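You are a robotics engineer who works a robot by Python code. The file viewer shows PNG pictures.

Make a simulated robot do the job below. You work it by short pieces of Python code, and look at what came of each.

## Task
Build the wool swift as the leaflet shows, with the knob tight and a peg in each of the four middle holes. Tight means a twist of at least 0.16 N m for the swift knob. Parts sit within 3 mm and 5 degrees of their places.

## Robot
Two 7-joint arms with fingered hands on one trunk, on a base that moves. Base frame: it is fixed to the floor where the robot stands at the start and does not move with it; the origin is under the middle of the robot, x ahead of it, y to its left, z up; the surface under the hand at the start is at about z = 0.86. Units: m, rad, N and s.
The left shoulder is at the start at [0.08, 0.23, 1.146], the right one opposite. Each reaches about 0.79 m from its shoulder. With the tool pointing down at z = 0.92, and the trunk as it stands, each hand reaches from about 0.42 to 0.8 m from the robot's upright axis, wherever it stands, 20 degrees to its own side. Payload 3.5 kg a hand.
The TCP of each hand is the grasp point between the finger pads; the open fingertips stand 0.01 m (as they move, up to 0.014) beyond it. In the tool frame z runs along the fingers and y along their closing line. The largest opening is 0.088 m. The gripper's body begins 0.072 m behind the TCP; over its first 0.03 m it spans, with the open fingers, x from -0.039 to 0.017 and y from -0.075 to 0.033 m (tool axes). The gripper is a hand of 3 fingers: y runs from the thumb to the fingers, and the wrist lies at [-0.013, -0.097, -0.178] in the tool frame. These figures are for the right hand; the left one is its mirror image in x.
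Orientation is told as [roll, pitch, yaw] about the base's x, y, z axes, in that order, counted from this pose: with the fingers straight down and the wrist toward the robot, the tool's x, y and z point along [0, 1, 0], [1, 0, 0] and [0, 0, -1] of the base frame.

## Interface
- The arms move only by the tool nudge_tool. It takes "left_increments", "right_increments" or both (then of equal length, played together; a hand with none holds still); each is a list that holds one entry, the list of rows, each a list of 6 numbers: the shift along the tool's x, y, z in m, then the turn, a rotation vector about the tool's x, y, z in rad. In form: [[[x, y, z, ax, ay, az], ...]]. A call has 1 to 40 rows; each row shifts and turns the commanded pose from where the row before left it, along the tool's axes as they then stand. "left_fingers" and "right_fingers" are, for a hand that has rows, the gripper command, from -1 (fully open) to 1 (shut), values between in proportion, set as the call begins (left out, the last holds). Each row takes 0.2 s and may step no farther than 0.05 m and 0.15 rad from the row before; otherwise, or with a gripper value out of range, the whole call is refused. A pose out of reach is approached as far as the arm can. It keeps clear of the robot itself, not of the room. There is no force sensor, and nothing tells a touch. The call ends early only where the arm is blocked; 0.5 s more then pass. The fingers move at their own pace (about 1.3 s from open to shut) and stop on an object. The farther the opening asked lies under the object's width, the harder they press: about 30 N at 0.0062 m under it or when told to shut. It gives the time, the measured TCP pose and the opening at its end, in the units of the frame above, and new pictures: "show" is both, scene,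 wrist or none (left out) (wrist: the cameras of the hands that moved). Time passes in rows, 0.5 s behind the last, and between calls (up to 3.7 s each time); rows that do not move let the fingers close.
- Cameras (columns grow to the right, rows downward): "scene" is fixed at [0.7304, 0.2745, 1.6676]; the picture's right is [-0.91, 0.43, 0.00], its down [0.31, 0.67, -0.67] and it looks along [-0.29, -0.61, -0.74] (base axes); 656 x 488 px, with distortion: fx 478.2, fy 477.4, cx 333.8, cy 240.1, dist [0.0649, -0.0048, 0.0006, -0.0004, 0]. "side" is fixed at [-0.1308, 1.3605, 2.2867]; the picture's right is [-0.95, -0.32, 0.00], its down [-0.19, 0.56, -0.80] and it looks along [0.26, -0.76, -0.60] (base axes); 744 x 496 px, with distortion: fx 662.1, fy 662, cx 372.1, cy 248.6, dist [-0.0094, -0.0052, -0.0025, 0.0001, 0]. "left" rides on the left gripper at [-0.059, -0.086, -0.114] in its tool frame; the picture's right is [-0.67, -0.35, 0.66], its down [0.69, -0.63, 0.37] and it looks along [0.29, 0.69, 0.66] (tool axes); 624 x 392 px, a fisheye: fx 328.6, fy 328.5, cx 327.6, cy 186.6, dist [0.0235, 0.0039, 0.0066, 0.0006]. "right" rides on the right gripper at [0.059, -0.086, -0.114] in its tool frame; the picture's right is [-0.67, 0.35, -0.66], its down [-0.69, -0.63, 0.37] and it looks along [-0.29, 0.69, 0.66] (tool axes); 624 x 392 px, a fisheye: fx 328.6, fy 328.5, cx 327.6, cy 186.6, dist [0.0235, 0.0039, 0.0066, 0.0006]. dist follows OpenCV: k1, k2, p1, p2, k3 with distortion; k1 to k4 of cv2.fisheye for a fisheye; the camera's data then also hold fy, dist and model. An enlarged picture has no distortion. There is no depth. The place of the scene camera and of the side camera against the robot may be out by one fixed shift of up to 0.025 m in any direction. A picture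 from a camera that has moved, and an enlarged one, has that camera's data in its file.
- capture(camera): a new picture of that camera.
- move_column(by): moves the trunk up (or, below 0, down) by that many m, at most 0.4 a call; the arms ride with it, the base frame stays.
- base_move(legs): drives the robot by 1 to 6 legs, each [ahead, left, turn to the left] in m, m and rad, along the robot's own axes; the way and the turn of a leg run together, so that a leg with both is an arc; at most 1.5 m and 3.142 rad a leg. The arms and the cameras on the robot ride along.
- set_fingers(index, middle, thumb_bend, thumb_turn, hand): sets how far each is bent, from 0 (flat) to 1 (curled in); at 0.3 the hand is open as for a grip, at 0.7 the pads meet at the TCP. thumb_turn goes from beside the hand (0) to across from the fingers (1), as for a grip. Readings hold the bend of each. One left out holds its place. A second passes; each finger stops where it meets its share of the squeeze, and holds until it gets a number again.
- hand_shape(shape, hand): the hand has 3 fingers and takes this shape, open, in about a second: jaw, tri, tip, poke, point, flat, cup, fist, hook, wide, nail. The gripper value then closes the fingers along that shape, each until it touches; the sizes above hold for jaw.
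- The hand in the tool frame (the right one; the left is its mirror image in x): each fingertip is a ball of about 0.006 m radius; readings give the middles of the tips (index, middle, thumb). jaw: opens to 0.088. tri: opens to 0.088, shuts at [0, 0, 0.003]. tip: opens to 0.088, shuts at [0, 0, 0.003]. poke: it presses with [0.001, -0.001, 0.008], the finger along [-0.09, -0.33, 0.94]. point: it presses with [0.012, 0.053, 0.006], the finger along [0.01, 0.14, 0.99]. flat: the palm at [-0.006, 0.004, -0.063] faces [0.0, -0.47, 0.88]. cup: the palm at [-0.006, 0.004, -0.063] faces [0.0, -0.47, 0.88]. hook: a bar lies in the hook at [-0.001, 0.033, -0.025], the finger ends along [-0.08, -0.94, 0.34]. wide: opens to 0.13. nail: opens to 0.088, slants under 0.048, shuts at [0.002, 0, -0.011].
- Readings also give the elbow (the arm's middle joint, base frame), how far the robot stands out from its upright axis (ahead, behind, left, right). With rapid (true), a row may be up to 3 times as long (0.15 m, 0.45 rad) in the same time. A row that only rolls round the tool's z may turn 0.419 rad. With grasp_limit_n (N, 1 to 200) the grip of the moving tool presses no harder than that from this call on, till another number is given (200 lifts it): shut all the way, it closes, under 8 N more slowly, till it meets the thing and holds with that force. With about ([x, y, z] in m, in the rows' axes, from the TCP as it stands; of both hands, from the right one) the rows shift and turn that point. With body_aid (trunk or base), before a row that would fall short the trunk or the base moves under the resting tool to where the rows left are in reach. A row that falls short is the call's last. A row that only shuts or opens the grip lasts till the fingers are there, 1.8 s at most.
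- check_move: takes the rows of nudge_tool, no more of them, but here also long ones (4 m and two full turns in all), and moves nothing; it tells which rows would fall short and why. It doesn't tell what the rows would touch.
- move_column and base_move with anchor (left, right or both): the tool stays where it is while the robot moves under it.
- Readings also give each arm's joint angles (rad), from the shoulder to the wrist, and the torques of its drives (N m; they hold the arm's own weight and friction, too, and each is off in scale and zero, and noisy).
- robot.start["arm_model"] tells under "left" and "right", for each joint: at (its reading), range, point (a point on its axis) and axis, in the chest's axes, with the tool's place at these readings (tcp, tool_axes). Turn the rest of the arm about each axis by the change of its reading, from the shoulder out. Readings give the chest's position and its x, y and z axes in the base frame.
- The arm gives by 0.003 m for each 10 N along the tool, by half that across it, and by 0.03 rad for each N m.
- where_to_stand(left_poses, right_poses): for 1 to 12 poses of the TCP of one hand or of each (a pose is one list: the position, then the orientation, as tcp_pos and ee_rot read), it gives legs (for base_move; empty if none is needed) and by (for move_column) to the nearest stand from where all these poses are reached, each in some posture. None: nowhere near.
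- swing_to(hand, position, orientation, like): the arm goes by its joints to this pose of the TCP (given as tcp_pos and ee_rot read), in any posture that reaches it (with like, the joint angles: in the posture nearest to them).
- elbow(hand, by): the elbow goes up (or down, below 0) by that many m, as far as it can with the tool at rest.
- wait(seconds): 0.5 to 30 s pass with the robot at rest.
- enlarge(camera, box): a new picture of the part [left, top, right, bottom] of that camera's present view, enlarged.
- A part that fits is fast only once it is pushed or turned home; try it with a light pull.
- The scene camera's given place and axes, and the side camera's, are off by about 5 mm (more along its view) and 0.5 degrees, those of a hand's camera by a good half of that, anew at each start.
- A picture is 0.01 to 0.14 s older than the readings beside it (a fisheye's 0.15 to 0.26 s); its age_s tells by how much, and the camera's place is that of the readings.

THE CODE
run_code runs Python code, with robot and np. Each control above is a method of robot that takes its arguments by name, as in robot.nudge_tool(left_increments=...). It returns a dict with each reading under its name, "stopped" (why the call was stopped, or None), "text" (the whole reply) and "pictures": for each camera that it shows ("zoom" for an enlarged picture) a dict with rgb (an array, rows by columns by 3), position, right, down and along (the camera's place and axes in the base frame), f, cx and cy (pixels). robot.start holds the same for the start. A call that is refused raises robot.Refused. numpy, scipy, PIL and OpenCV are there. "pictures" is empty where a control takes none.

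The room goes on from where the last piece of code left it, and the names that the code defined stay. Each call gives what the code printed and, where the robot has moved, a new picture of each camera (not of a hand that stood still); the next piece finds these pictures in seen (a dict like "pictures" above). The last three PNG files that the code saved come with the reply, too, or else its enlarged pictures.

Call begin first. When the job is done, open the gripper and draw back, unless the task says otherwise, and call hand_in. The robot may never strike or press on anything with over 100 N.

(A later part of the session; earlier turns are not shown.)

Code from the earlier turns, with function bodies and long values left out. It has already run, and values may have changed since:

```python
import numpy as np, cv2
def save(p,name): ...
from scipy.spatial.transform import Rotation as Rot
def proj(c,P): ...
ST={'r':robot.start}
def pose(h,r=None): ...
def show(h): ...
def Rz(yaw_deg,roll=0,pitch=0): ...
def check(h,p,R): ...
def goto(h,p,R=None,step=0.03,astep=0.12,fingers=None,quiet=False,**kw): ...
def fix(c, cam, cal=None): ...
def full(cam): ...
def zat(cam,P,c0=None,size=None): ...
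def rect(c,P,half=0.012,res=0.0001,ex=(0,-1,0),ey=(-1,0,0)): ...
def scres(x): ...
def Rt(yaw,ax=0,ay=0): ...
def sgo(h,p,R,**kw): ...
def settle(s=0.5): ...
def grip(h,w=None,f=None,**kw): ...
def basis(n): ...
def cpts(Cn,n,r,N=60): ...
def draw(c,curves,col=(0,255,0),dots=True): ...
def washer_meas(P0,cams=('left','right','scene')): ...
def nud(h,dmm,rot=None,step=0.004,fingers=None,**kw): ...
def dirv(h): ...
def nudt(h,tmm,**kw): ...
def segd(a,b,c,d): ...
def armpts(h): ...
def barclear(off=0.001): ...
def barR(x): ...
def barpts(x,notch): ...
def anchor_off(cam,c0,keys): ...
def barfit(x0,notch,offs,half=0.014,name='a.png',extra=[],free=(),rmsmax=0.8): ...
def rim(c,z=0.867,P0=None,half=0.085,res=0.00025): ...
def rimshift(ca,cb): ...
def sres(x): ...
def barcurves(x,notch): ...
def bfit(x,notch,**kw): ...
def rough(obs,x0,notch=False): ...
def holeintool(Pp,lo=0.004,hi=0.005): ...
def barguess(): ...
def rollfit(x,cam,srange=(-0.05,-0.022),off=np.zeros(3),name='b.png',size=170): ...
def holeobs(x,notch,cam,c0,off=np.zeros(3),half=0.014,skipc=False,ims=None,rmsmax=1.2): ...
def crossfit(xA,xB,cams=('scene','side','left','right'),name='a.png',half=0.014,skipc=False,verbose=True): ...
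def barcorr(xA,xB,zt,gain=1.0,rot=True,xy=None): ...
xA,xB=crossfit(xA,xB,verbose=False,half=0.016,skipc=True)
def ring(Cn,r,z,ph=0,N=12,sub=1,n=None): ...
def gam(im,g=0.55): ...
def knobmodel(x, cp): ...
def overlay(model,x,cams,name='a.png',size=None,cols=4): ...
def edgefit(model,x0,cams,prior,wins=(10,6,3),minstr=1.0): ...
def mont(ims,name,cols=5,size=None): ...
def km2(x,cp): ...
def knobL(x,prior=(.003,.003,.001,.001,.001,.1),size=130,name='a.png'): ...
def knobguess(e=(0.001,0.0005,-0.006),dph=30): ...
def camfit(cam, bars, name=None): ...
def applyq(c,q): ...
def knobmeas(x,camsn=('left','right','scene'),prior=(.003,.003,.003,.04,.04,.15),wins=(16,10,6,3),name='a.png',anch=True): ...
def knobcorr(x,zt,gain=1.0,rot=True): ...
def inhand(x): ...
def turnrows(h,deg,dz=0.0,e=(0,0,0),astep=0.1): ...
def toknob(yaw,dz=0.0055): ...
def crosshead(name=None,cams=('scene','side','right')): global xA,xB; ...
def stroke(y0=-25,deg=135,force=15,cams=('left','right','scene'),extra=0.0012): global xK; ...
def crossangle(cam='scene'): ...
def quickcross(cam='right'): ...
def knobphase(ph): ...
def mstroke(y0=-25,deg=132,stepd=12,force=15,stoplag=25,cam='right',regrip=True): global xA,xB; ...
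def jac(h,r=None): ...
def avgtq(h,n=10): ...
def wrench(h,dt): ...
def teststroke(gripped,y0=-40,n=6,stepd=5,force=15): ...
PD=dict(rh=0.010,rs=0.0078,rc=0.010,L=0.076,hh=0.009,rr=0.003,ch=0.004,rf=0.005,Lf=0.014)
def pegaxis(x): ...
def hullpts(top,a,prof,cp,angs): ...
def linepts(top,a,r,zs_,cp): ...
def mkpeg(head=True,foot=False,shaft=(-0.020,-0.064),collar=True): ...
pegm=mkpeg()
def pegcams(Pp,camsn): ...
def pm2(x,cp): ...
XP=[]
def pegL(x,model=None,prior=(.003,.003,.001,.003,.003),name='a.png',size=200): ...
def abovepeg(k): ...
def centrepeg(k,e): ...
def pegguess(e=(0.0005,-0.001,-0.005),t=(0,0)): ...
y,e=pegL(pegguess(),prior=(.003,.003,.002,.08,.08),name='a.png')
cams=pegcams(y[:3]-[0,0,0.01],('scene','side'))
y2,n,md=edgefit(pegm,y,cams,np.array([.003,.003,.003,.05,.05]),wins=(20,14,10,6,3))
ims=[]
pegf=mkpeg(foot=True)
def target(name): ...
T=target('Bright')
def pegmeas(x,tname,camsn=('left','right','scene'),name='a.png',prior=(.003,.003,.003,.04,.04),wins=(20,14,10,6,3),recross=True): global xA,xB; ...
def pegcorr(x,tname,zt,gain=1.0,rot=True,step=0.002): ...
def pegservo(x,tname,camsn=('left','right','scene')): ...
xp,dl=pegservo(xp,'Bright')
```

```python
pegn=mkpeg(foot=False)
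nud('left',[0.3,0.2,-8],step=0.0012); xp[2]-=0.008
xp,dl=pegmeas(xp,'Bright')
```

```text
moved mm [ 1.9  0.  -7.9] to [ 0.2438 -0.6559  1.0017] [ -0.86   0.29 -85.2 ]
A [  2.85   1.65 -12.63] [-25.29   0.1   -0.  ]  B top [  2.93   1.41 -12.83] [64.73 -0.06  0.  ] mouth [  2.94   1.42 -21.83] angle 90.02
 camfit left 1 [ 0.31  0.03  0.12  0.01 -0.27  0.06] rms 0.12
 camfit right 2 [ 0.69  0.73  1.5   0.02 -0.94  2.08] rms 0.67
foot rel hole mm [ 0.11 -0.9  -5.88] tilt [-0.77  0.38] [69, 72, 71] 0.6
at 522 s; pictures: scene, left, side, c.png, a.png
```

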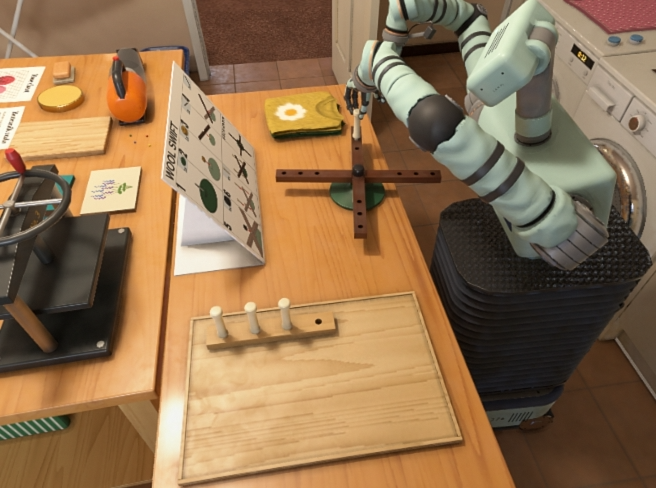

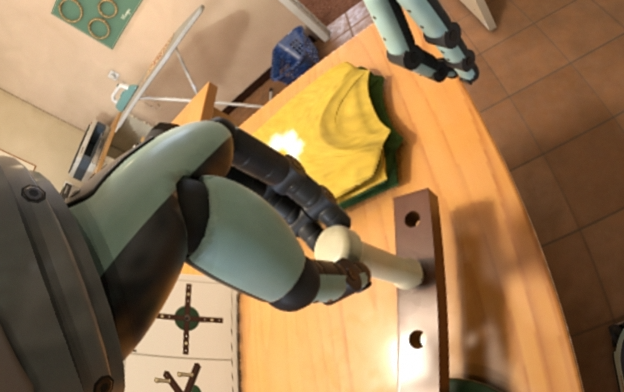

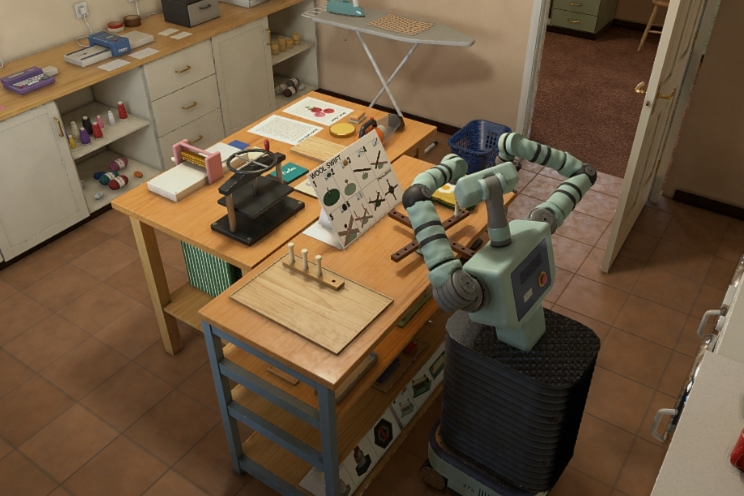

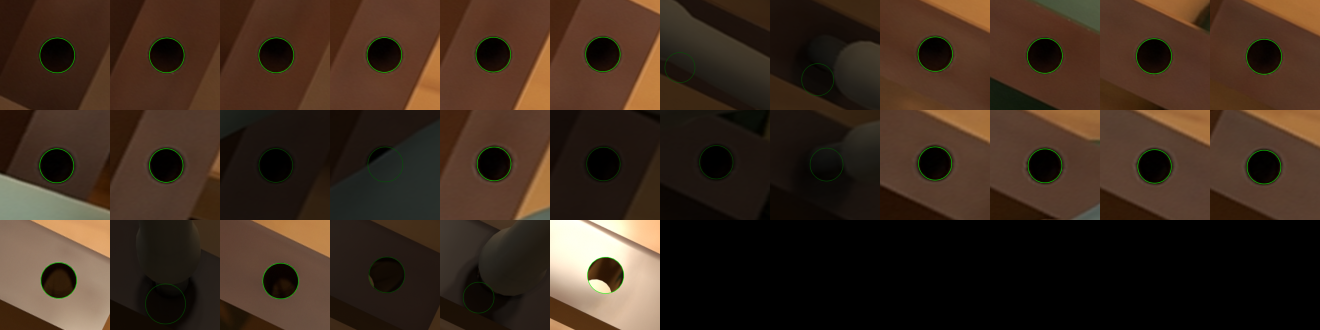

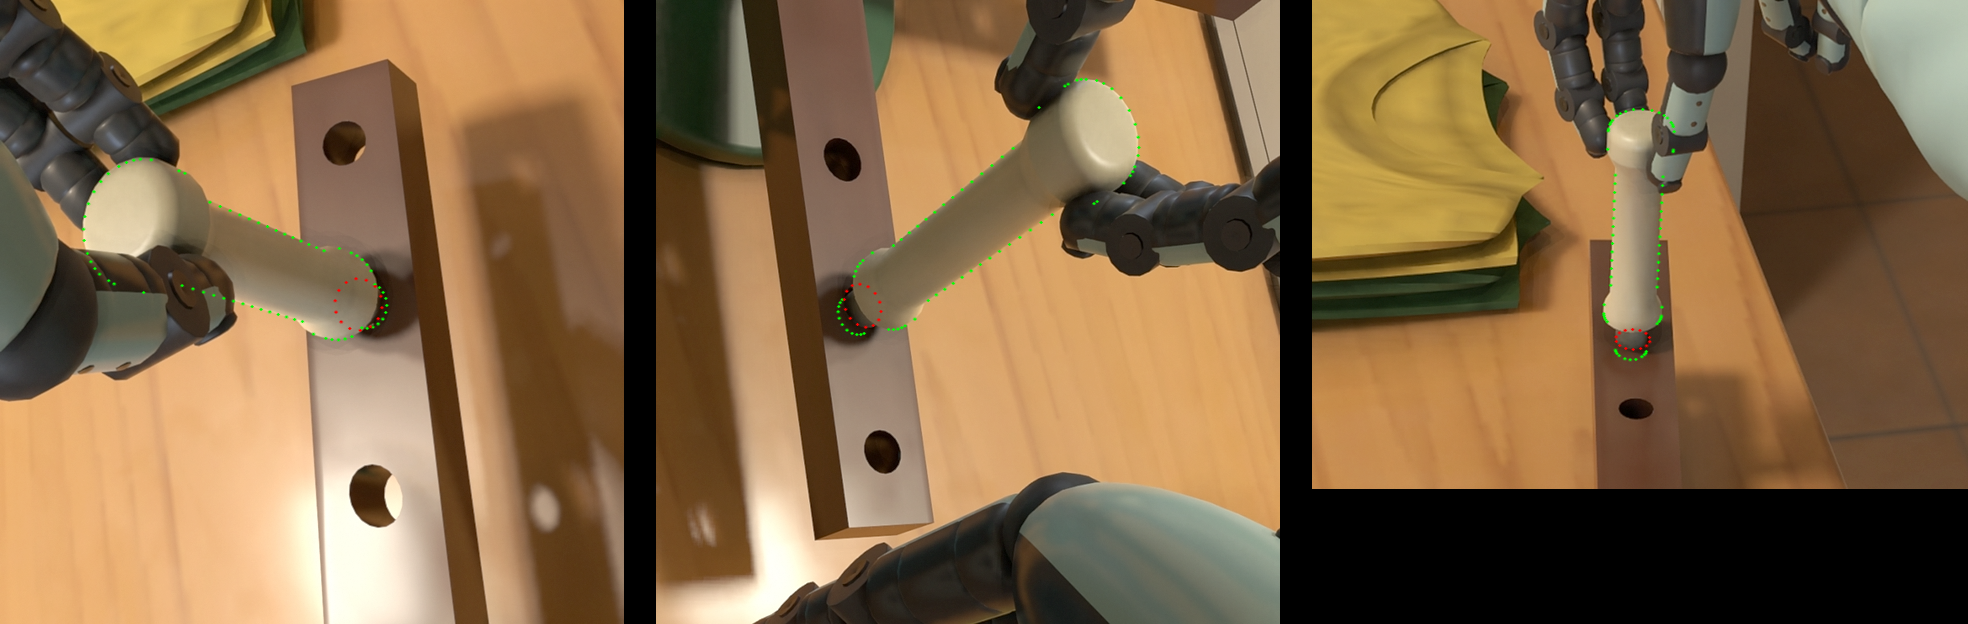

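```python
nud('left',[-0.2,0,-9.3],step=0.0012); xp[2]-=0.009
_pegf=pegf; pegf=pegn
xp,dl=pegmeas(xp,'Bright'); pegf=_pegf
print(ST['r']['left_joint torques'])
save(zat('scene',target('Bright'),size=35),'b.png')
```

```text
moved mm [ -0.8  -0.4 -10.4] to [ 0.243  -0.6563  0.9913] [ -0.86   0.29 -85.2 ]
A [  2.78   1.48 -12.6 ] [-25.18   0.1   -0.  ]  B top [  2.85   1.13 -12.73] [64.84 -0.56  0.  ] mouth [  2.89   1.21 -21.73] angle 90.02
 camfit left 2 [ 1.3   0.82  0.43  0.39 -0.74  0.25] rms 0.48
 camfit right 2 [ 0.89  0.83  1.1   0.11 -1.02  1.7 ] rms 0.6
foot rel hole mm [ -0.36  -0.36 -15.67] tilt [-0.64  0.26] [68, 69, 65] 0.36
[8.84, 10.51, 5.6, -2.93, -0.21, 0.6, 0.1]
at 525 s; pictures: scene, left, side, c.png, a.png, b.png
```

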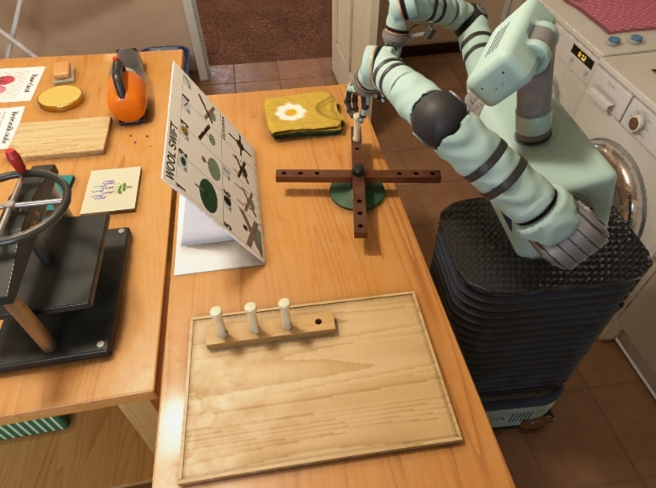

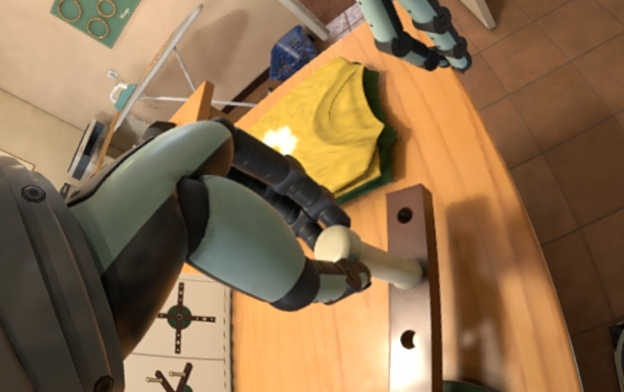

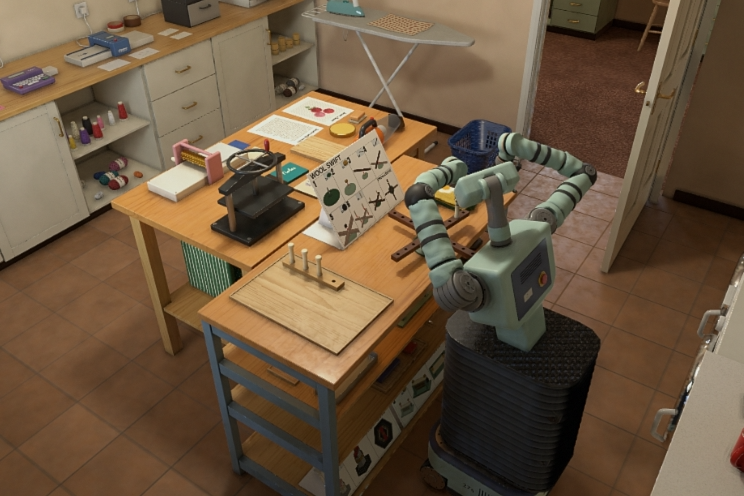

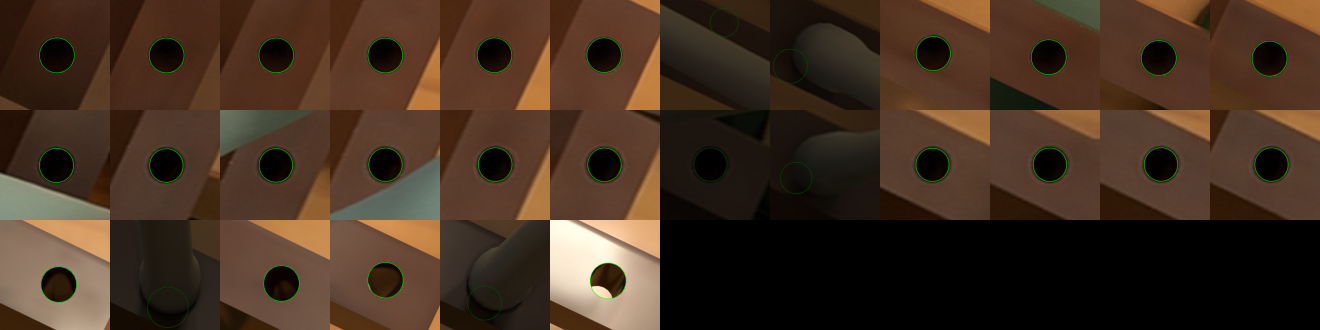

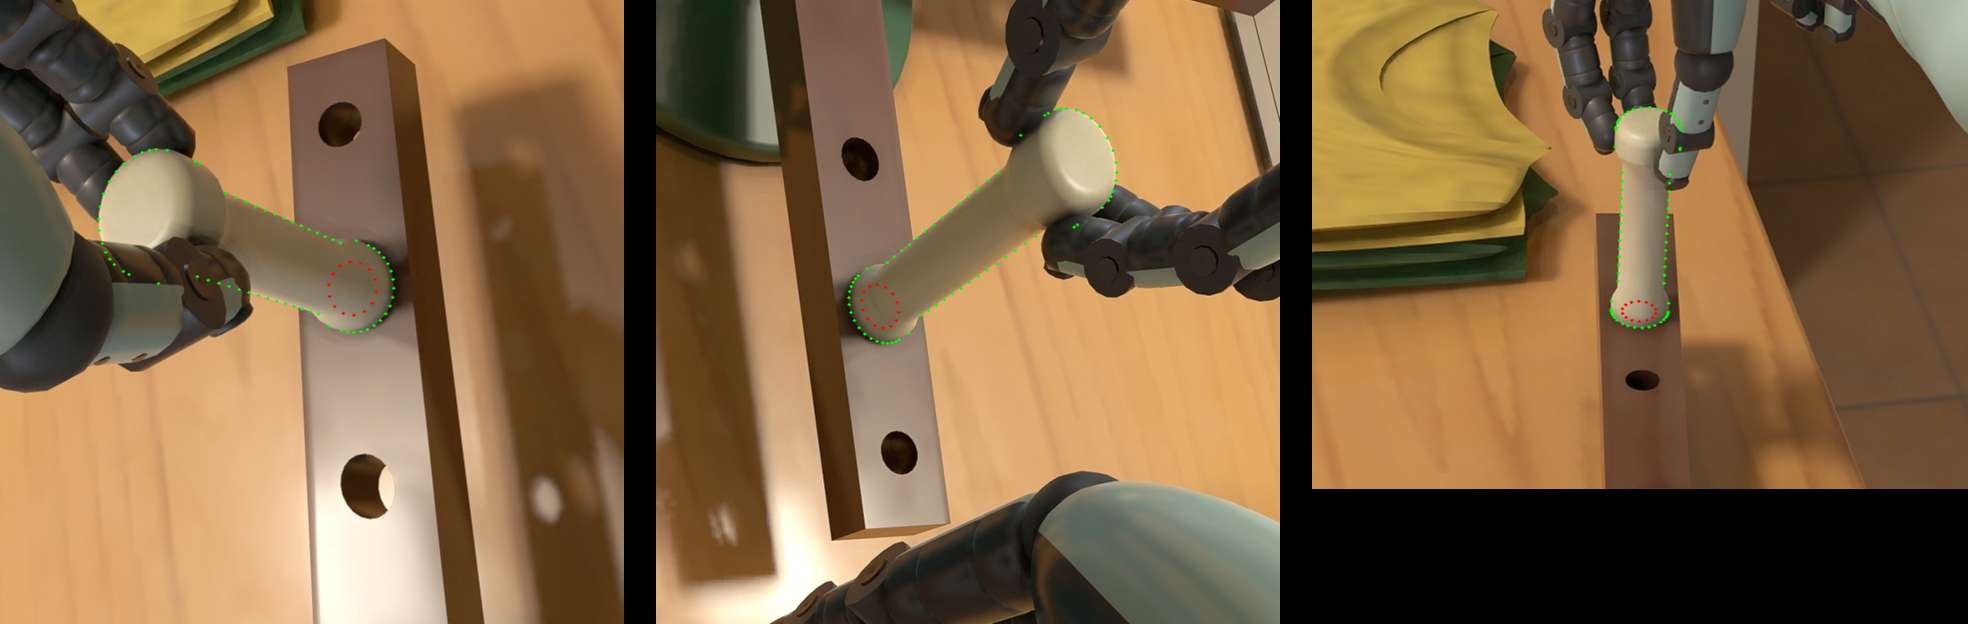

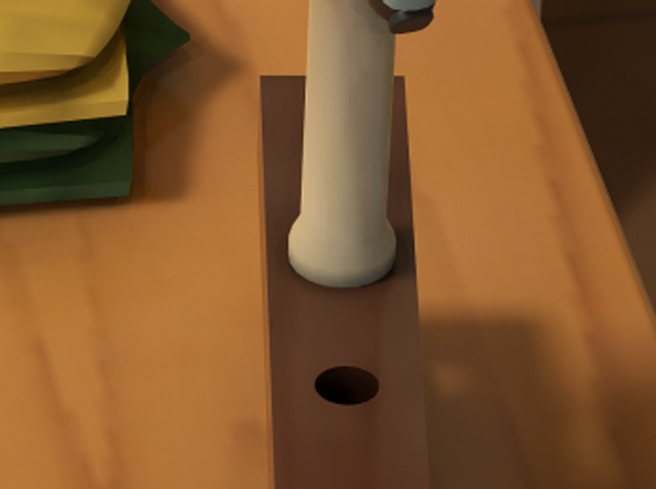

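```python
def release():
    nud('left',[0,0,0.8]); grip('left',0.044); p,R=pose('left'); goto('left',p+[0,0,0.06],R,step=0.012,quiet=True); settle()
def checkpeg(tname,camsn=('scene','right'),name='b.png'):
    T=target(tname); cams=[]
    for cam in camsn:
        c=fix(zat(cam,T+[0,0,0.035],size={'left':200,'right':170,'scene':65,'side':42}[cam]),cam)
        if cam in('left','right'): c=applyq(c,camfit(cam,[(xA,True),(xB,False)]))
        cams.append(c)
    y,n,md=edgefit(pegn,np.r_[T+[0,0,PD['L']],0,0],cams,np.array([.003,.003,.003,.04,.04]),wins=(20,14,10,6,3)); col=y[:3]-pegaxis(y)*PD['L']
    print(tname,'collar rel hole mm',((col-T)*1000).round(2),'tilt',np.degrees(y[3:5]).round(2),n,md)
    if name: overlay(pegn,y,cams,name)
    return y,cams
release()
sgo('left',[0.36,-0.46,1.07],Rz(-65),step=0.03)
sgo('left',[0.52,-0.24,1.06],Rz(-45),step=0.03)
y,e=abovepeg(1)
crosshead(); checkpeg('Bright',('scene','right','side'))
y,e=centrepeg(1,e)
```

```text
moved mm [ 0.2 -1.6  1.3] to [ 0.2432 -0.6579  0.9926] [ -0.86   0.29 -85.2 ]
open 0.0429 bend [0.5, 0.5, 0.5, 1.0] tips [[-0.0055, 0.0283, 0.0025], [0.0096, 0.0274, 0.0031], [-0.0006, -0.0291, 0.0025]]
err mm,deg [ 1.9 -2.3  1.1] [0.19 0.41 0.08]
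left t 531.3 pos [ 0.3619 -0.4623  1.0711] rpy [ -0.29   0.34 -64.92] open 0.043 q [ 2.68  0.9  -1.74  1.85  2.26 -1.01  0.95] elb [ 0.333 -0.079  1.276]
err mm,deg [-2.4  3.8  0.3] [-0.32  0.   -0.38]
left t 533.9 pos [ 0.5176 -0.2362  1.0603] rpy [ -0.23  -0.23 -45.38] open 0.043 q [ 2.57  1.52 -1.87  1.91  2.22 -1.21  0.75] elb [0.318 0.096 1.201]
err mm,deg [-2.06 -1.36 -1.3 ] [-0.24 -0.1   0.06]
left t 535.8 pos [ 0.6082 -0.2221  1.0187] rpy [ -0.11  -0.23 -39.94] open 0.0423 q [ 2.4   1.41 -1.92  1.65  2.16 -1.07  0.59] elb [0.35  0.067 1.19 ]
err mm,deg [-0.06 -0.56 -0.5 ] [ 0.31 -0.26  0.18]
left t 537.1 pos [ 0.6102 -0.2213  0.9775] rpy [  0.4    0.   -39.82] open 0.0423 q [ 2.33  1.41 -1.93  1.7   2.06 -0.97  0.6 ] elb [0.356 0.067 1.181]
peg top in tool mm [ 0.78 -0.33 16.68] axis tilt deg [ 0.39 -0.14] [68] 0.31
A [  2.8    1.55 -12.57] [-25.59   0.11  -0.  ]  B top [  2.89   1.4  -12.66] [64.35 -0.1  -0.  ] mouth [  2.9    1.41 -21.66] angle 89.94
 camfit right 2 [-0.89 -0.83  0.39 -0.86  0.45  0.47] rms 0.48
Bright collar rel hole mm [-0.34 -0.   -0.96] tilt [-0.05 -0.01] [69, 69, 56] 0.42
moved mm [  2.9   0.  -20.9] to [ 0.6131 -0.2213  0.9569] [  0.52   0.   -39.76]
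peg top in tool mm [ 1.64 -1.77 -4.63] axis tilt deg [ 0.41 -0.04] [69] 0.4
moved mm [-1.2  0.9  2.5] to [ 0.6119 -0.2204  0.9594] [  0.29   0.   -39.82]
peg top in tool mm [ 0.14  0.29 -1.87] axis tilt deg [ 0.18 -0.05] [68] 0.35
moved mm [ 0.5 -0.8 -2. ] to [ 0.6124 -0.2212  0.9574] [  0.4    0.   -39.94]
peg top in tool mm [ 0.01 -0.78 -4.19] axis tilt deg [ 0.31 -0.05] [68] 0.36
moved mm [-1.5  0.  -1.4] to [ 0.6109 -0.2212  0.956 ] [  0.34  -0.06 -39.76]
at 543 s; pictures: scene, left, side, b.png, a.png
```

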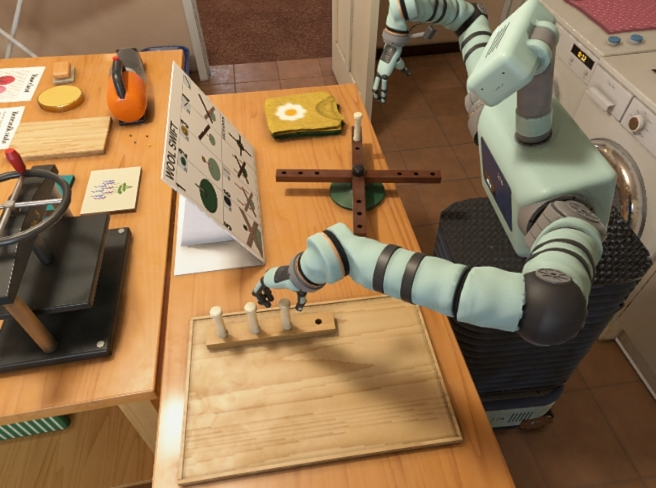

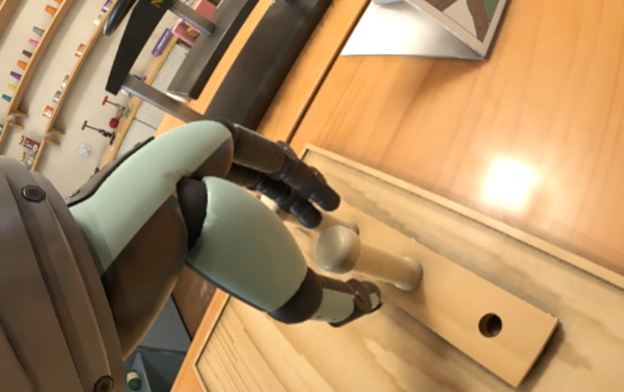

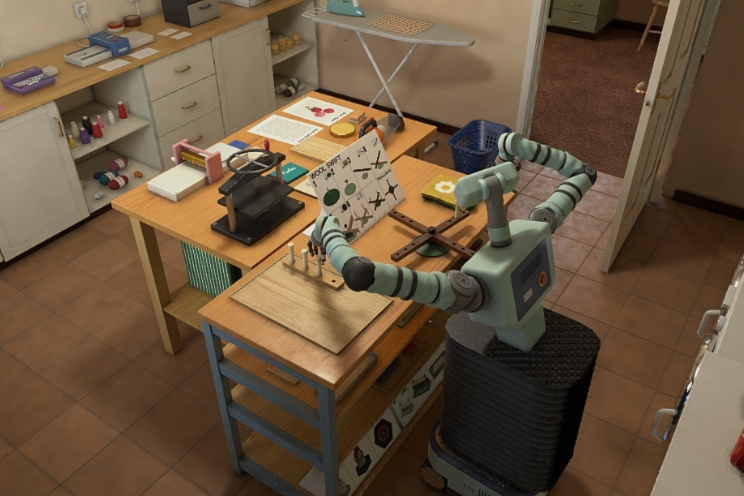

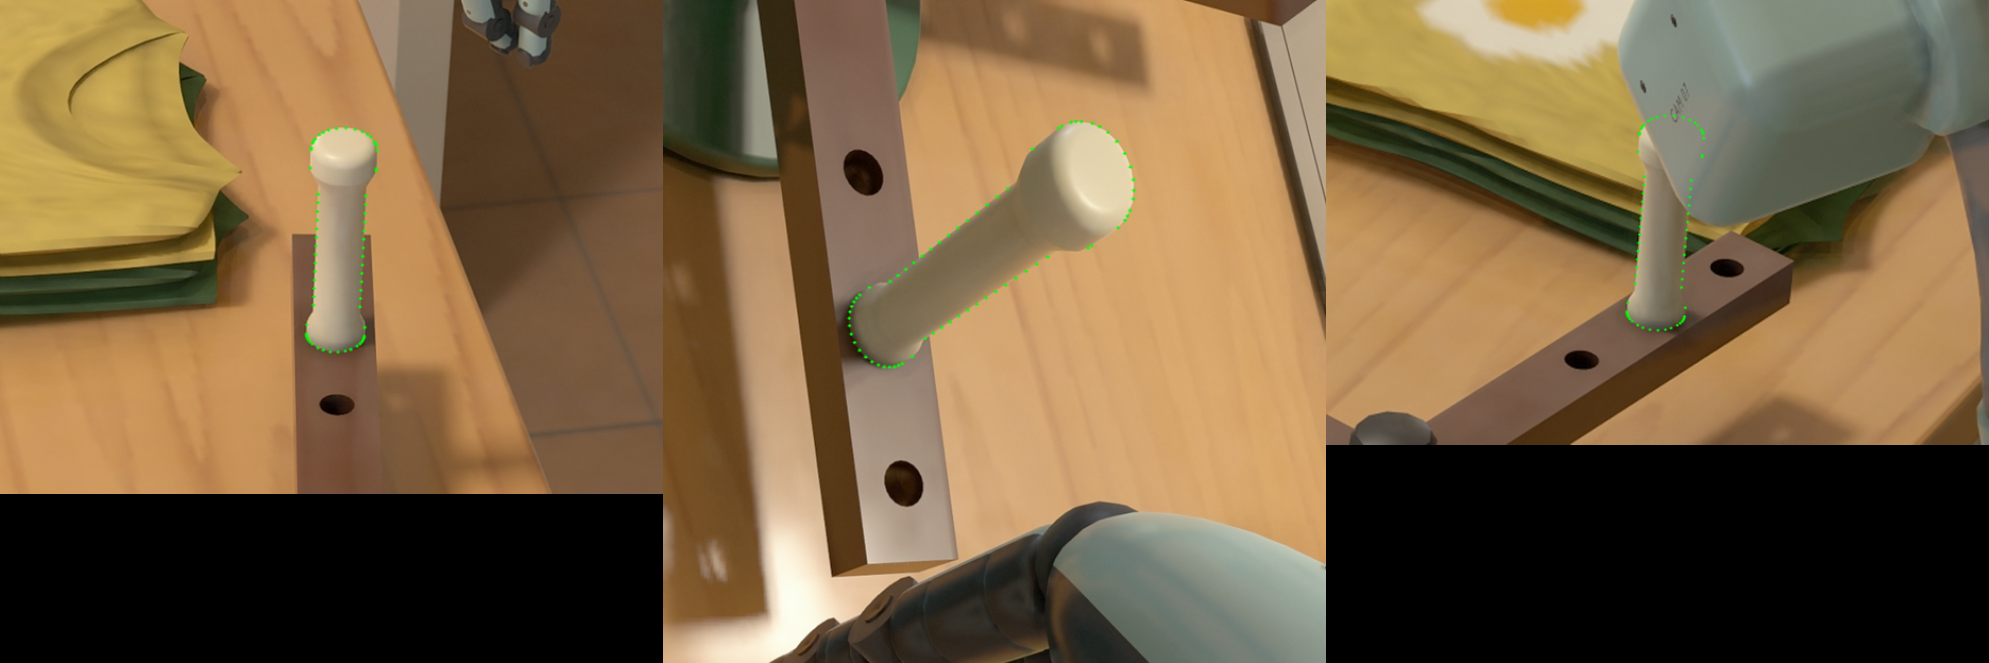

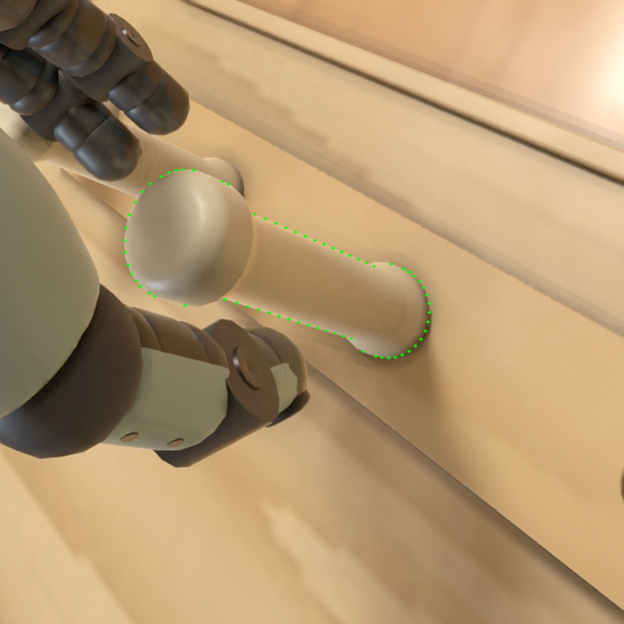

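```python
show('left'); show('right')
nud('left',[0,0,0.8])
y,e=pegL(XP[1])
grip('left',f=1,grasp_limit_n=10); settle()
nud('left',[0,0,8],step=0.002); nud('left',[0,0,14],step=0.003); nud('left',[0,0,50],step=0.01)
y,e=pegL(pegguess(),prior=(.003,.003,.002,.08,.08)); show('left')
```

```text
left t 542.7 pos [ 0.6109 -0.2212  0.956 ] rpy [  0.34  -0.06 -39.76] open 0.0423 q [ 2.29  1.41 -1.93  1.72  1.99 -0.91  0.62] elb [0.361 0.068 1.17 ]
right t 542.7 pos [ 0.0998 -0.7208  1.0012] rpy [ 0.06 25.15 14.61] open 0.088 q [-0.78  1.59  1.62  2.22  2.79 -2.12  0.78] elb [-0.166 -0.791  1.094]
moved mm [-1.  -0.8  1.3] to [ 0.6099 -0.222   0.9573] [  0.34  -0.06 -39.76]
peg top in tool mm [ 2.22  0.51 -3.63] axis tilt deg [ 0.3 -0. ] [68] 0.44
open 0.0144 bend [0.64, 0.63, 0.63, 1.0] tips [[-0.0046, 0.0119, 0.0036], [0.0098, 0.0134, 0.0041], [-0.0003, -0.0146, 0.0016]]
moved mm [-1.  -0.5  7.4] to [ 0.6089 -0.2225  0.9646] [  0.46  -0.11 -39.88]
moved mm [ 1.6  0.2 15.7] to [ 0.6105 -0.2223  0.9803] [  0.4   -0.06 -39.82]
moved mm [-1.   0.9 49.6] to [ 0.6095 -0.2214  1.0299] [  0.46   0.   -39.94]
peg top in tool mm [-0.82 -0.95 -5.49] axis tilt deg [-0.11 -0.42] [65] 0.24
left t 551.7 pos [ 0.6095 -0.2214  1.0299] rpy [  0.46   0.   -39.94] open 0.0142 q [ 2.41  1.4  -1.9   1.62  2.19 -1.11  0.59] elb [0.348 0.063 1.192]
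at 552 s; pictures: scene, left, side, a.png
```

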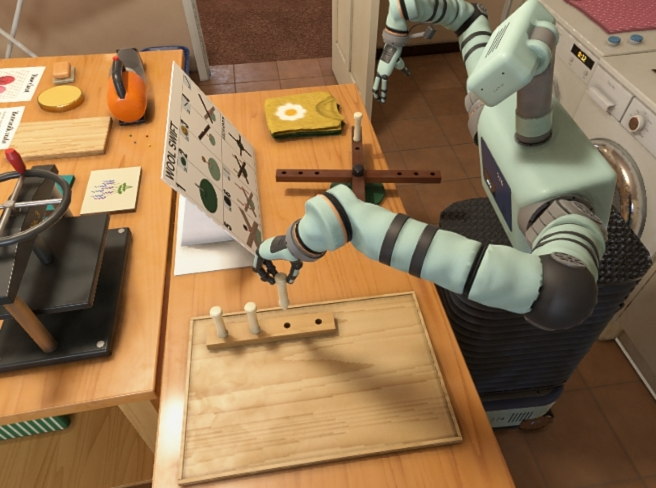

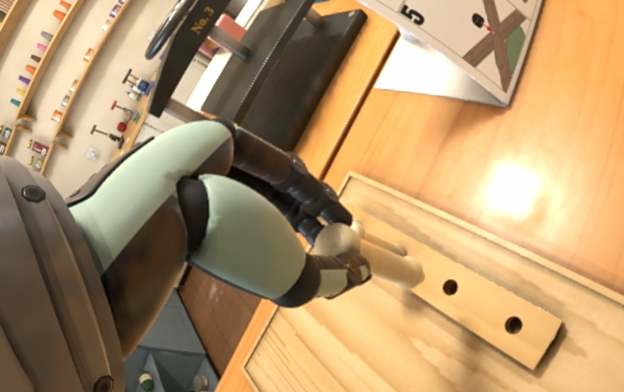

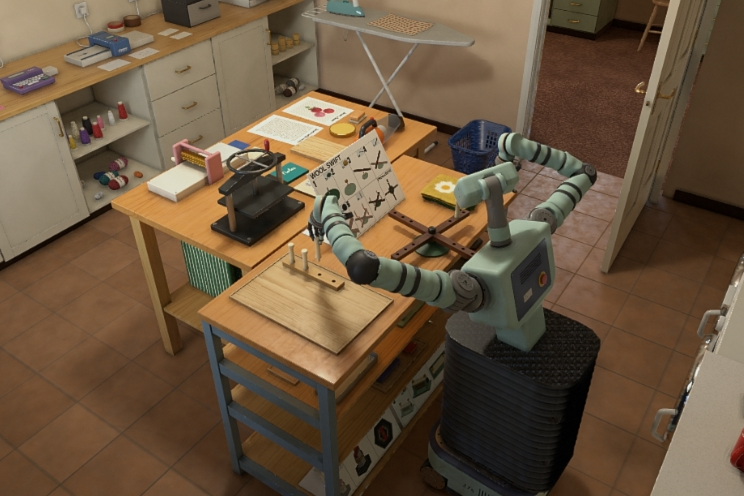

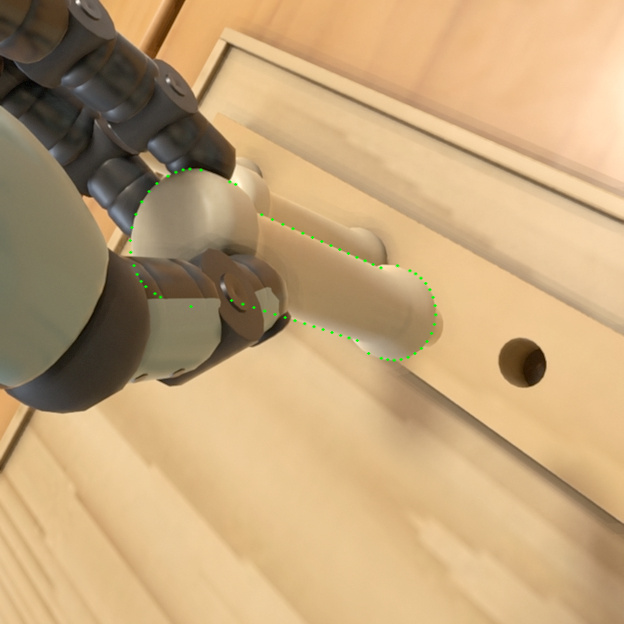

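```python
T=target('Afar'); print(T)
c=full('right'); save(c,'r.png')
print(proj(fix(c,'right'),T))
for yaw in (-40,-55,-70):
    print(yaw, check('left',np.r_[T[:2],0.992],Rz(yaw))[:150])
# right camera candidates
camo=np.array([0.059,-0.086,-0.114]); al=np.array([-0.29,0.69,0.66])
for p,R in [((0.10,-0.72,1.0),Rt(15,25,0)),((0.30,-0.77,1.0),Rt(40,25,0)),((0.33,-0.76,1.0),Rt(50,25,0)),((0.33,-0.76,1.0),Rt(30,25,0)),((0.36,-0.75,1.0),Rt(60,25,0)),((0.36,-0.75,1.0),Rt(40,25,0))]:
    p=np.array(p); cp=p+R@camo; d=T-cp; dt=R.T@d
    print(p,cp.round(3),'dist',np.linalg.norm(d).round(3),'off axis',np.degrees(np.arccos(dt@al/np.linalg.norm(dt)/np.linalg.norm(al))).round(1),'img',np.round([dt@[-0.67,0.35,-0.66]/(dt@al),dt@[-0.69,-0.63,0.37]/(dt@al)],2),check('right',p,R)[:60])
```

```text
[ 0.4311 -0.5884  0.9214]
[[439.0632 -22.0076]]
-40 every row is in reach
left fingertips at the last pose, as now bent (base frame): [[0.438, -0.602, 0.99], [0.448, -0.591, 0.99], [0.42, -0.581, 0.99]]
-55 every row is in reach
left fingertips at the last pose, as now bent (base frame): [[0.435, -0.603, 0.99], [0.447, -0.596, 0.99], [0.423, -0.578, 0.99]
-70 every row is in reach
left fingertips at the last pose, as now bent (base frame): [[0.431, -0.603, 0.99], [0.446, -0.599, 0.99], [0.426, -0.576, 0.99]
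[ 0.1  -0.72  1.  ] [ 0.056 -0.671  1.14 ] dist 0.442 off axis 41.1 img [ 0.43 -0.76] every row is in reach
right fingertips at the last pose, as 
[ 0.3  -0.77  1.  ] [ 0.239 -0.744  1.14 ] dist 0.33 off axis 31.3 img [ 0.18 -0.58] every row is in reach
right fingertips at the last pose, as 
[ 0.33 -0.76  1.  ] [ 0.266 -0.745  1.14 ] dist 0.315 off axis 27.1 img [ 0.19 -0.47] every row is in reach
right fingertips at the last pose, as 
[ 0.33 -0.76  1.  ] [ 0.275 -0.724  1.14 ] dist 0.301 off axis 32.4 img [-0.01 -0.63] every row is in reach
right fingertips at the last pose, as 
[ 0.36 -0.75  1.  ] [ 0.294 -0.746  1.14 ] dist 0.302 off axis 23.4 img [ 0.18 -0.39] every row is in reach
right fingertips at the last pose, as 
[ 0.36 -0.75  1.  ] [ 0.299 -0.724  1.14 ] dist 0.289 off axis 28.3 img [ 0.   -0.53] every row is in reach
right fingertips at the last pose, as
at 552 s; pictures: scene, side, r.png
```

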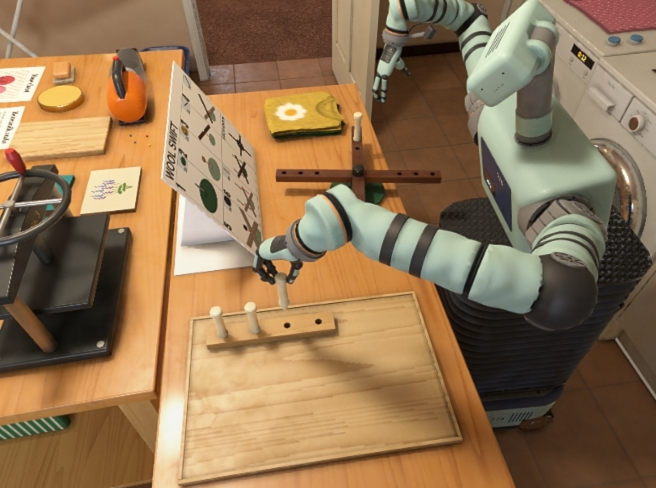

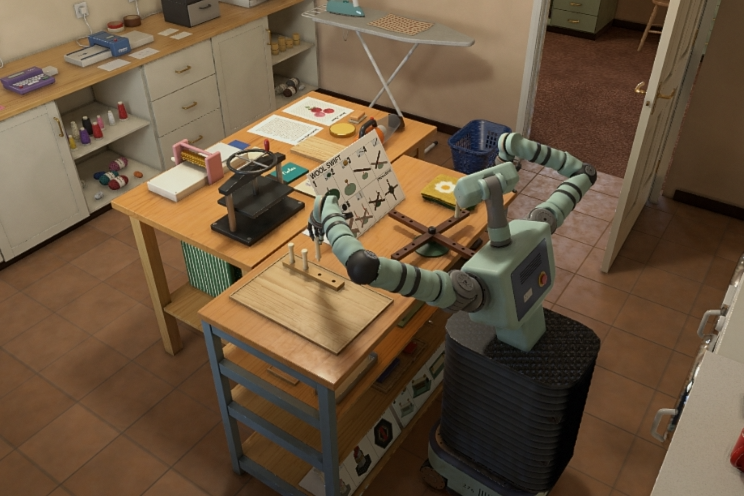

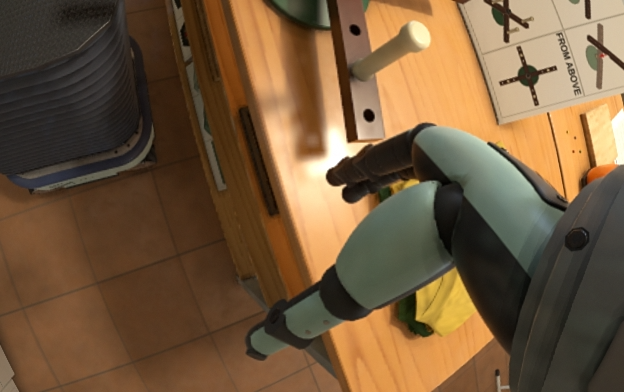

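```python
def camview(p,R,P):
    cp=np.array(p)+R@camo; dt=R.T@(P-cp); x=dt@[-0.67,0.35,-0.66]; y=dt@[-0.69,-0.63,0.37]; z=dt@al
    r=np.hypot(x,y); th=np.arctan2(r,z); return np.array([327.6+328.6*th*x/r,186.6+328.6*th*y/r]),np.linalg.norm(dt)
for p in [(0.30,-0.77,1.0),(0.33,-0.78,1.0)]:
  for yaw in (30,45,60):
    for ax in (25,35,45):
        R=Rt(yaw,ax,0); a,d=camview(p,R,T); b,_=camview(p,R,T+[0,0,0.09]); c,_=camview(p,R,np.array([0.305,-0.528,0.92]))
        print(p,yaw,ax,a.round(),b.round(),c.round(),round(d,3),check('right',np.array(p),R)[:12])
```

```text
(0.3, -0.77, 1.0) 30 25 [349.  -7.] [410. -65.] [200. -55.] 0.322 every row is
(0.3, -0.77, 1.0) 30 35 [377. -32.] [438. -92.] [216. -79.] 0.306 every row is
(0.3, -0.77, 1.0) 30 45 [406. -58.] [ 468. -119.] [ 231. -104.] 0.289 every row is
(0.3, -0.77, 1.0) 45 25 [397.  30.] [465. -15.] [271. -50.] 0.333 every row is
(0.3, -0.77, 1.0) 45 35 [429.   7.] [500. -35.] [293. -77.] 0.317 every row is
(0.3, -0.77, 1.0) 45 45 [462. -15.] [538. -55.] [ 314. -105.] 0.299 every row is
(0.3, -0.77, 1.0) 60 25 [434.  75.] [507.  43.] [335. -28.] 0.344 every row is
(0.3, -0.77, 1.0) 60 35 [467.  56.] [544.  30.] [362. -55.] 0.328 every row is
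(0.3, -0.77, 1.0) 60 45 [502.  40.] [584.  20.] [390. -83.] 0.31 every row is
(0.33, -0.78, 1.0) 30 25 [317. -16.] [373. -82.] [164. -59.] 0.31 every row is
(0.33, -0.78, 1.0) 30 35 [343. -42.] [ 397. -110.] [178. -81.] 0.296 every row is
(0.33, -0.78, 1.0) 30 45 [368. -69.] [ 420. -139.] [ 191. -104.] 0.28 every row is
(0.33, -0.78, 1.0) 45 25 [370.  14.] [436. -38.] [239. -63.] 0.322 every row is
(0.33, -0.78, 1.0) 45 35 [400. -10.] [467. -62.] [258. -90.] 0.307 every row is
(0.33, -0.78, 1.0) 45 45 [430. -34.] [501. -85.] [ 276. -117.] 0.289 every row is
(0.33, -0.78, 1.0) 60 25 [413.  54.] [484.  15.] [308. -47.] 0.333 every row is
(0.33, -0.78, 1.0) 60 35 [445.  33.] [520.  -2.] [334. -75.] 0.317 every row is
(0.33, -0.78, 1.0) 60 45 [478.  14.] [559. -16.] [ 359. -105.] 0.299 every row is
at 552 s; pictures: scene, side
```

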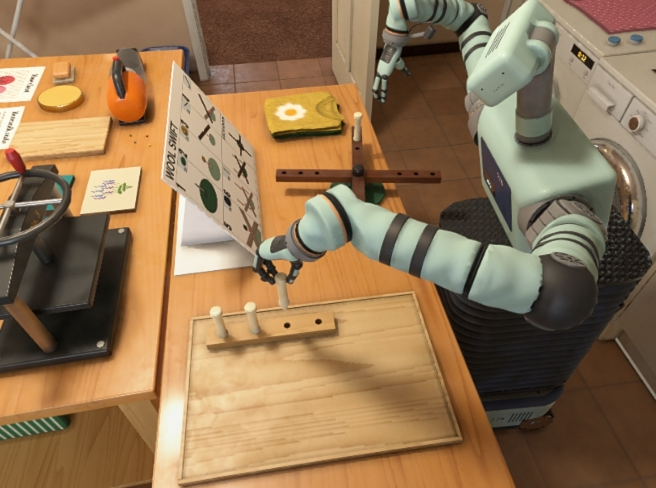

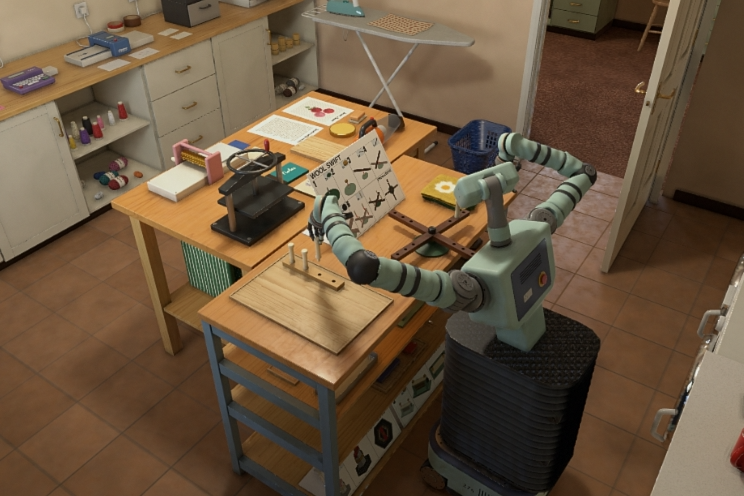

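```python
for p in [(0.30,-0.78,0.98),(0.33,-0.78,0.98)]:
  for yaw in (20,30,45):
    for ax in (-20,-10,0,10):
        R=Rt(yaw,ax,0); a,d=camview(p,R,T); b,_=camview(p,R,T+[0,0,0.09]); c,_=camview(p,R,np.array([0.305,-0.528,0.92]))
        print(p,yaw,ax,a.round(),b.round(),c.round(),round(d,3),check('right',np.array(p),R)[:12])
```

```text
(0.3, -0.78, 0.98) 20 -20 [208.  67.] [269.   1.] [82. 11.] 0.346 every row is
(0.3, -0.78, 0.98) 20 -10 [232.  43.] [293. -24.] [99. -6.] 0.341 every row is
(0.3, -0.78, 0.98) 20 0 [256.  18.] [316. -50.] [114. -24.] 0.333 every row is
(0.3, -0.78, 0.98) 20 10 [280.  -8.] [339. -77.] [129. -42.] 0.324 every row is
(0.3, -0.78, 0.98) 30 -20 [238.  87.] [299.  27.] [123.  21.] 0.359 every row is
(0.3, -0.78, 0.98) 30 -10 [264.  62.] [325.   2.] [142.  -0.] 0.353 every row is
(0.3, -0.78, 0.98) 30 0 [290.  37.] [352. -24.] [161. -22.] 0.345 every row is
(0.3, -0.78, 0.98) 30 10 [316.  11.] [379. -50.] [178. -44.] 0.334 every row is
(0.3, -0.78, 0.98) 45 -20 [279. 121.] [340.  67.] [179.  43.] 0.374 every row is
(0.3, -0.78, 0.98) 45 -10 [306.  96.] [368.  43.] [202.  19.] 0.368 every row is
(0.3, -0.78, 0.98) 45 0 [334.  71.] [398.  20.] [224.  -6.] 0.359 every row is
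(0.3, -0.78, 0.98) 45 10 [363.  47.] [430.  -3.] [247. -32.] 0.347 every row is
(0.33, -0.78, 0.98) 20 -20 [188.  65.] [252.  -9.] [52.  6.] 0.324 every row is
(0.33, -0.78, 0.98) 20 -10 [210.  41.] [273. -33.] [66. -7.] 0.319 every row is
(0.33, -0.78, 0.98) 20 0 [232.  18.] [293. -58.] [ 80. -21.] 0.313 every row is
(0.33, -0.78, 0.98) 20 10 [254.  -6.] [312. -83.] [ 93. -36.] 0.305 every row is
(0.33, -0.78, 0.98) 30 -20 [219.  82.] [282.  15.] [95. 13.] 0.337 every row is
(0.33, -0.78, 0.98) 30 -10 [243.  58.] [306.  -9.] [113.  -6.] 0.332 every row is
(0.33, -0.78, 0.98) 30 0 [267.  33.] [330. -34.] [129. -25.] 0.325 every row is
(0.33, -0.78, 0.98) 30 10 [291.   8.] [354. -60.] [145. -45.] 0.315 every row is
(0.33, -0.78, 0.98) 45 -20 [261. 112.] [324.  54.] [154.  32.] 0.354 every row is
(0.33, -0.78, 0.98) 45 -10 [287.  87.] [351.  30.] [176.   8.] 0.348 right hand w
(0.33, -0.78, 0.98) 45 0 [313.  63.] [379.   6.] [196. -16.] 0.34 every row is
(0.33, -0.78, 0.98) 45 10 [340.  39.] [408. -17.] [217. -40.] 0.329 every row is
at 552 s; pictures: scene, side
```

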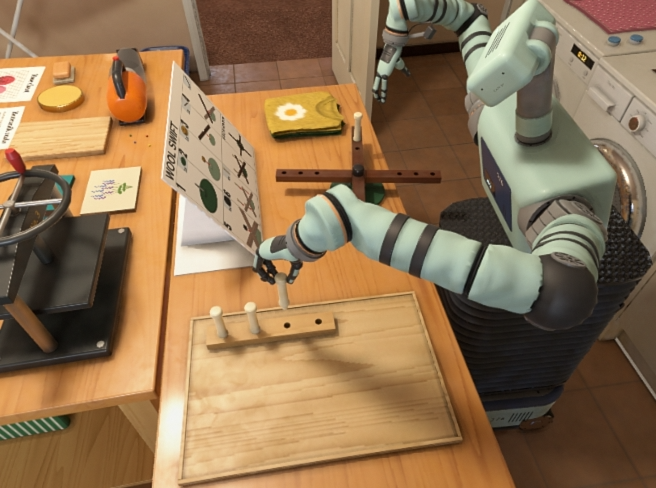

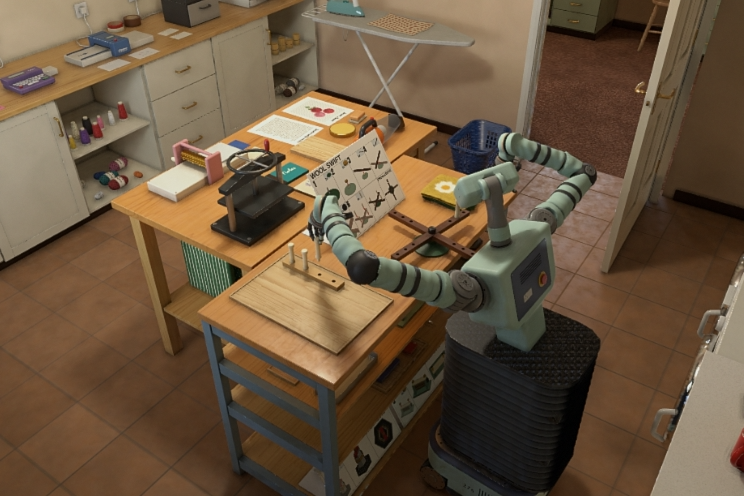

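```python
sgo('right',[0.14,-0.80,1.04],Rt(25,10,0))
sgo('right',[0.30,-0.78,1.02],Rt(40,-10,0))
sgo('right',[0.30,-0.78,0.985],Rt(40,-10,0),step=0.015)
p,R=pose('left')
sgo('left',[p[0],p[1],1.07],Rz(-40),step=0.02)
sgo('left',[0.52,-0.22,1.07],Rz(-40))
sgo('left',[0.40,-0.44,1.07],Rz(-55))
```

```text
err mm,deg [2.2 0.4 0.5] [ 0.01 -0.03  0.27]
right t 553.0 pos [ 0.1422 -0.7996  1.0405] rpy [ 0.    9.97 25.27] open 0.088 q [-0.62  1.62  1.47  1.84  2.78 -2.04  0.26] elb [-0.15  -0.801  1.086]
err mm,deg [-1.8 -1.5 -2.5] [-0.71 -0.03 -0.96]
right t 555.1 pos [ 0.2982 -0.7815  1.0175] rpy [-0.57 -9.57 39.13] open 0.088 q [-0.84  1.95  1.31  1.56  2.88 -1.35 -0.52] elb [-0.072 -0.804  1.128]
NOT MOVED right hand would fall short: row 1 (row 1: joint 1, 5 at its end (1 is at the shoulder); short by 0.032 m and 0.035 rad; another posture of the arm reaches the last pose; with body_aid the robot looks for a place from which the rows are in reach)
right fingertips at the last pose, as now bent (base frame): [[0.334, -0.743, 0.993], [0.344, -0.753, 0.992], [0.264, -0.811, 0.976]]
err mm,deg [ 2.3 -1.3  0.3] [0.13 0.42 0.07]
left t 556.2 pos [ 0.6117 -0.2227  1.0703] rpy [ -0.17   0.4  -39.94] open 0.0136 q [ 2.46  1.37 -1.86  1.52  2.3  -1.24  0.57] elb [0.349 0.057 1.202]
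err mm,deg [-2.3  1.7 -2. ] [-0.13 -0.34  0.12]
left t 557.4 pos [ 0.5177 -0.2183  1.068 ] rpy [  0.11  -0.34 -39.88] open 0.0136 q [ 2.59  1.56 -1.85  1.93  2.19 -1.29  0.88] elb [0.311 0.102 1.202]
err mm,deg [-0.1  0.1 -0.9] [-0.09  0.43 -0.  ]
left t 559.8 pos [ 0.3999 -0.4399  1.0691] rpy [ -0.4    0.17 -55.  ] open 0.0136 q [ 2.64  0.95 -1.74  1.84  2.19 -1.11  1.11] elb [ 0.341 -0.067  1.265]
at 560 s; pictures: scene, right, left, side
```

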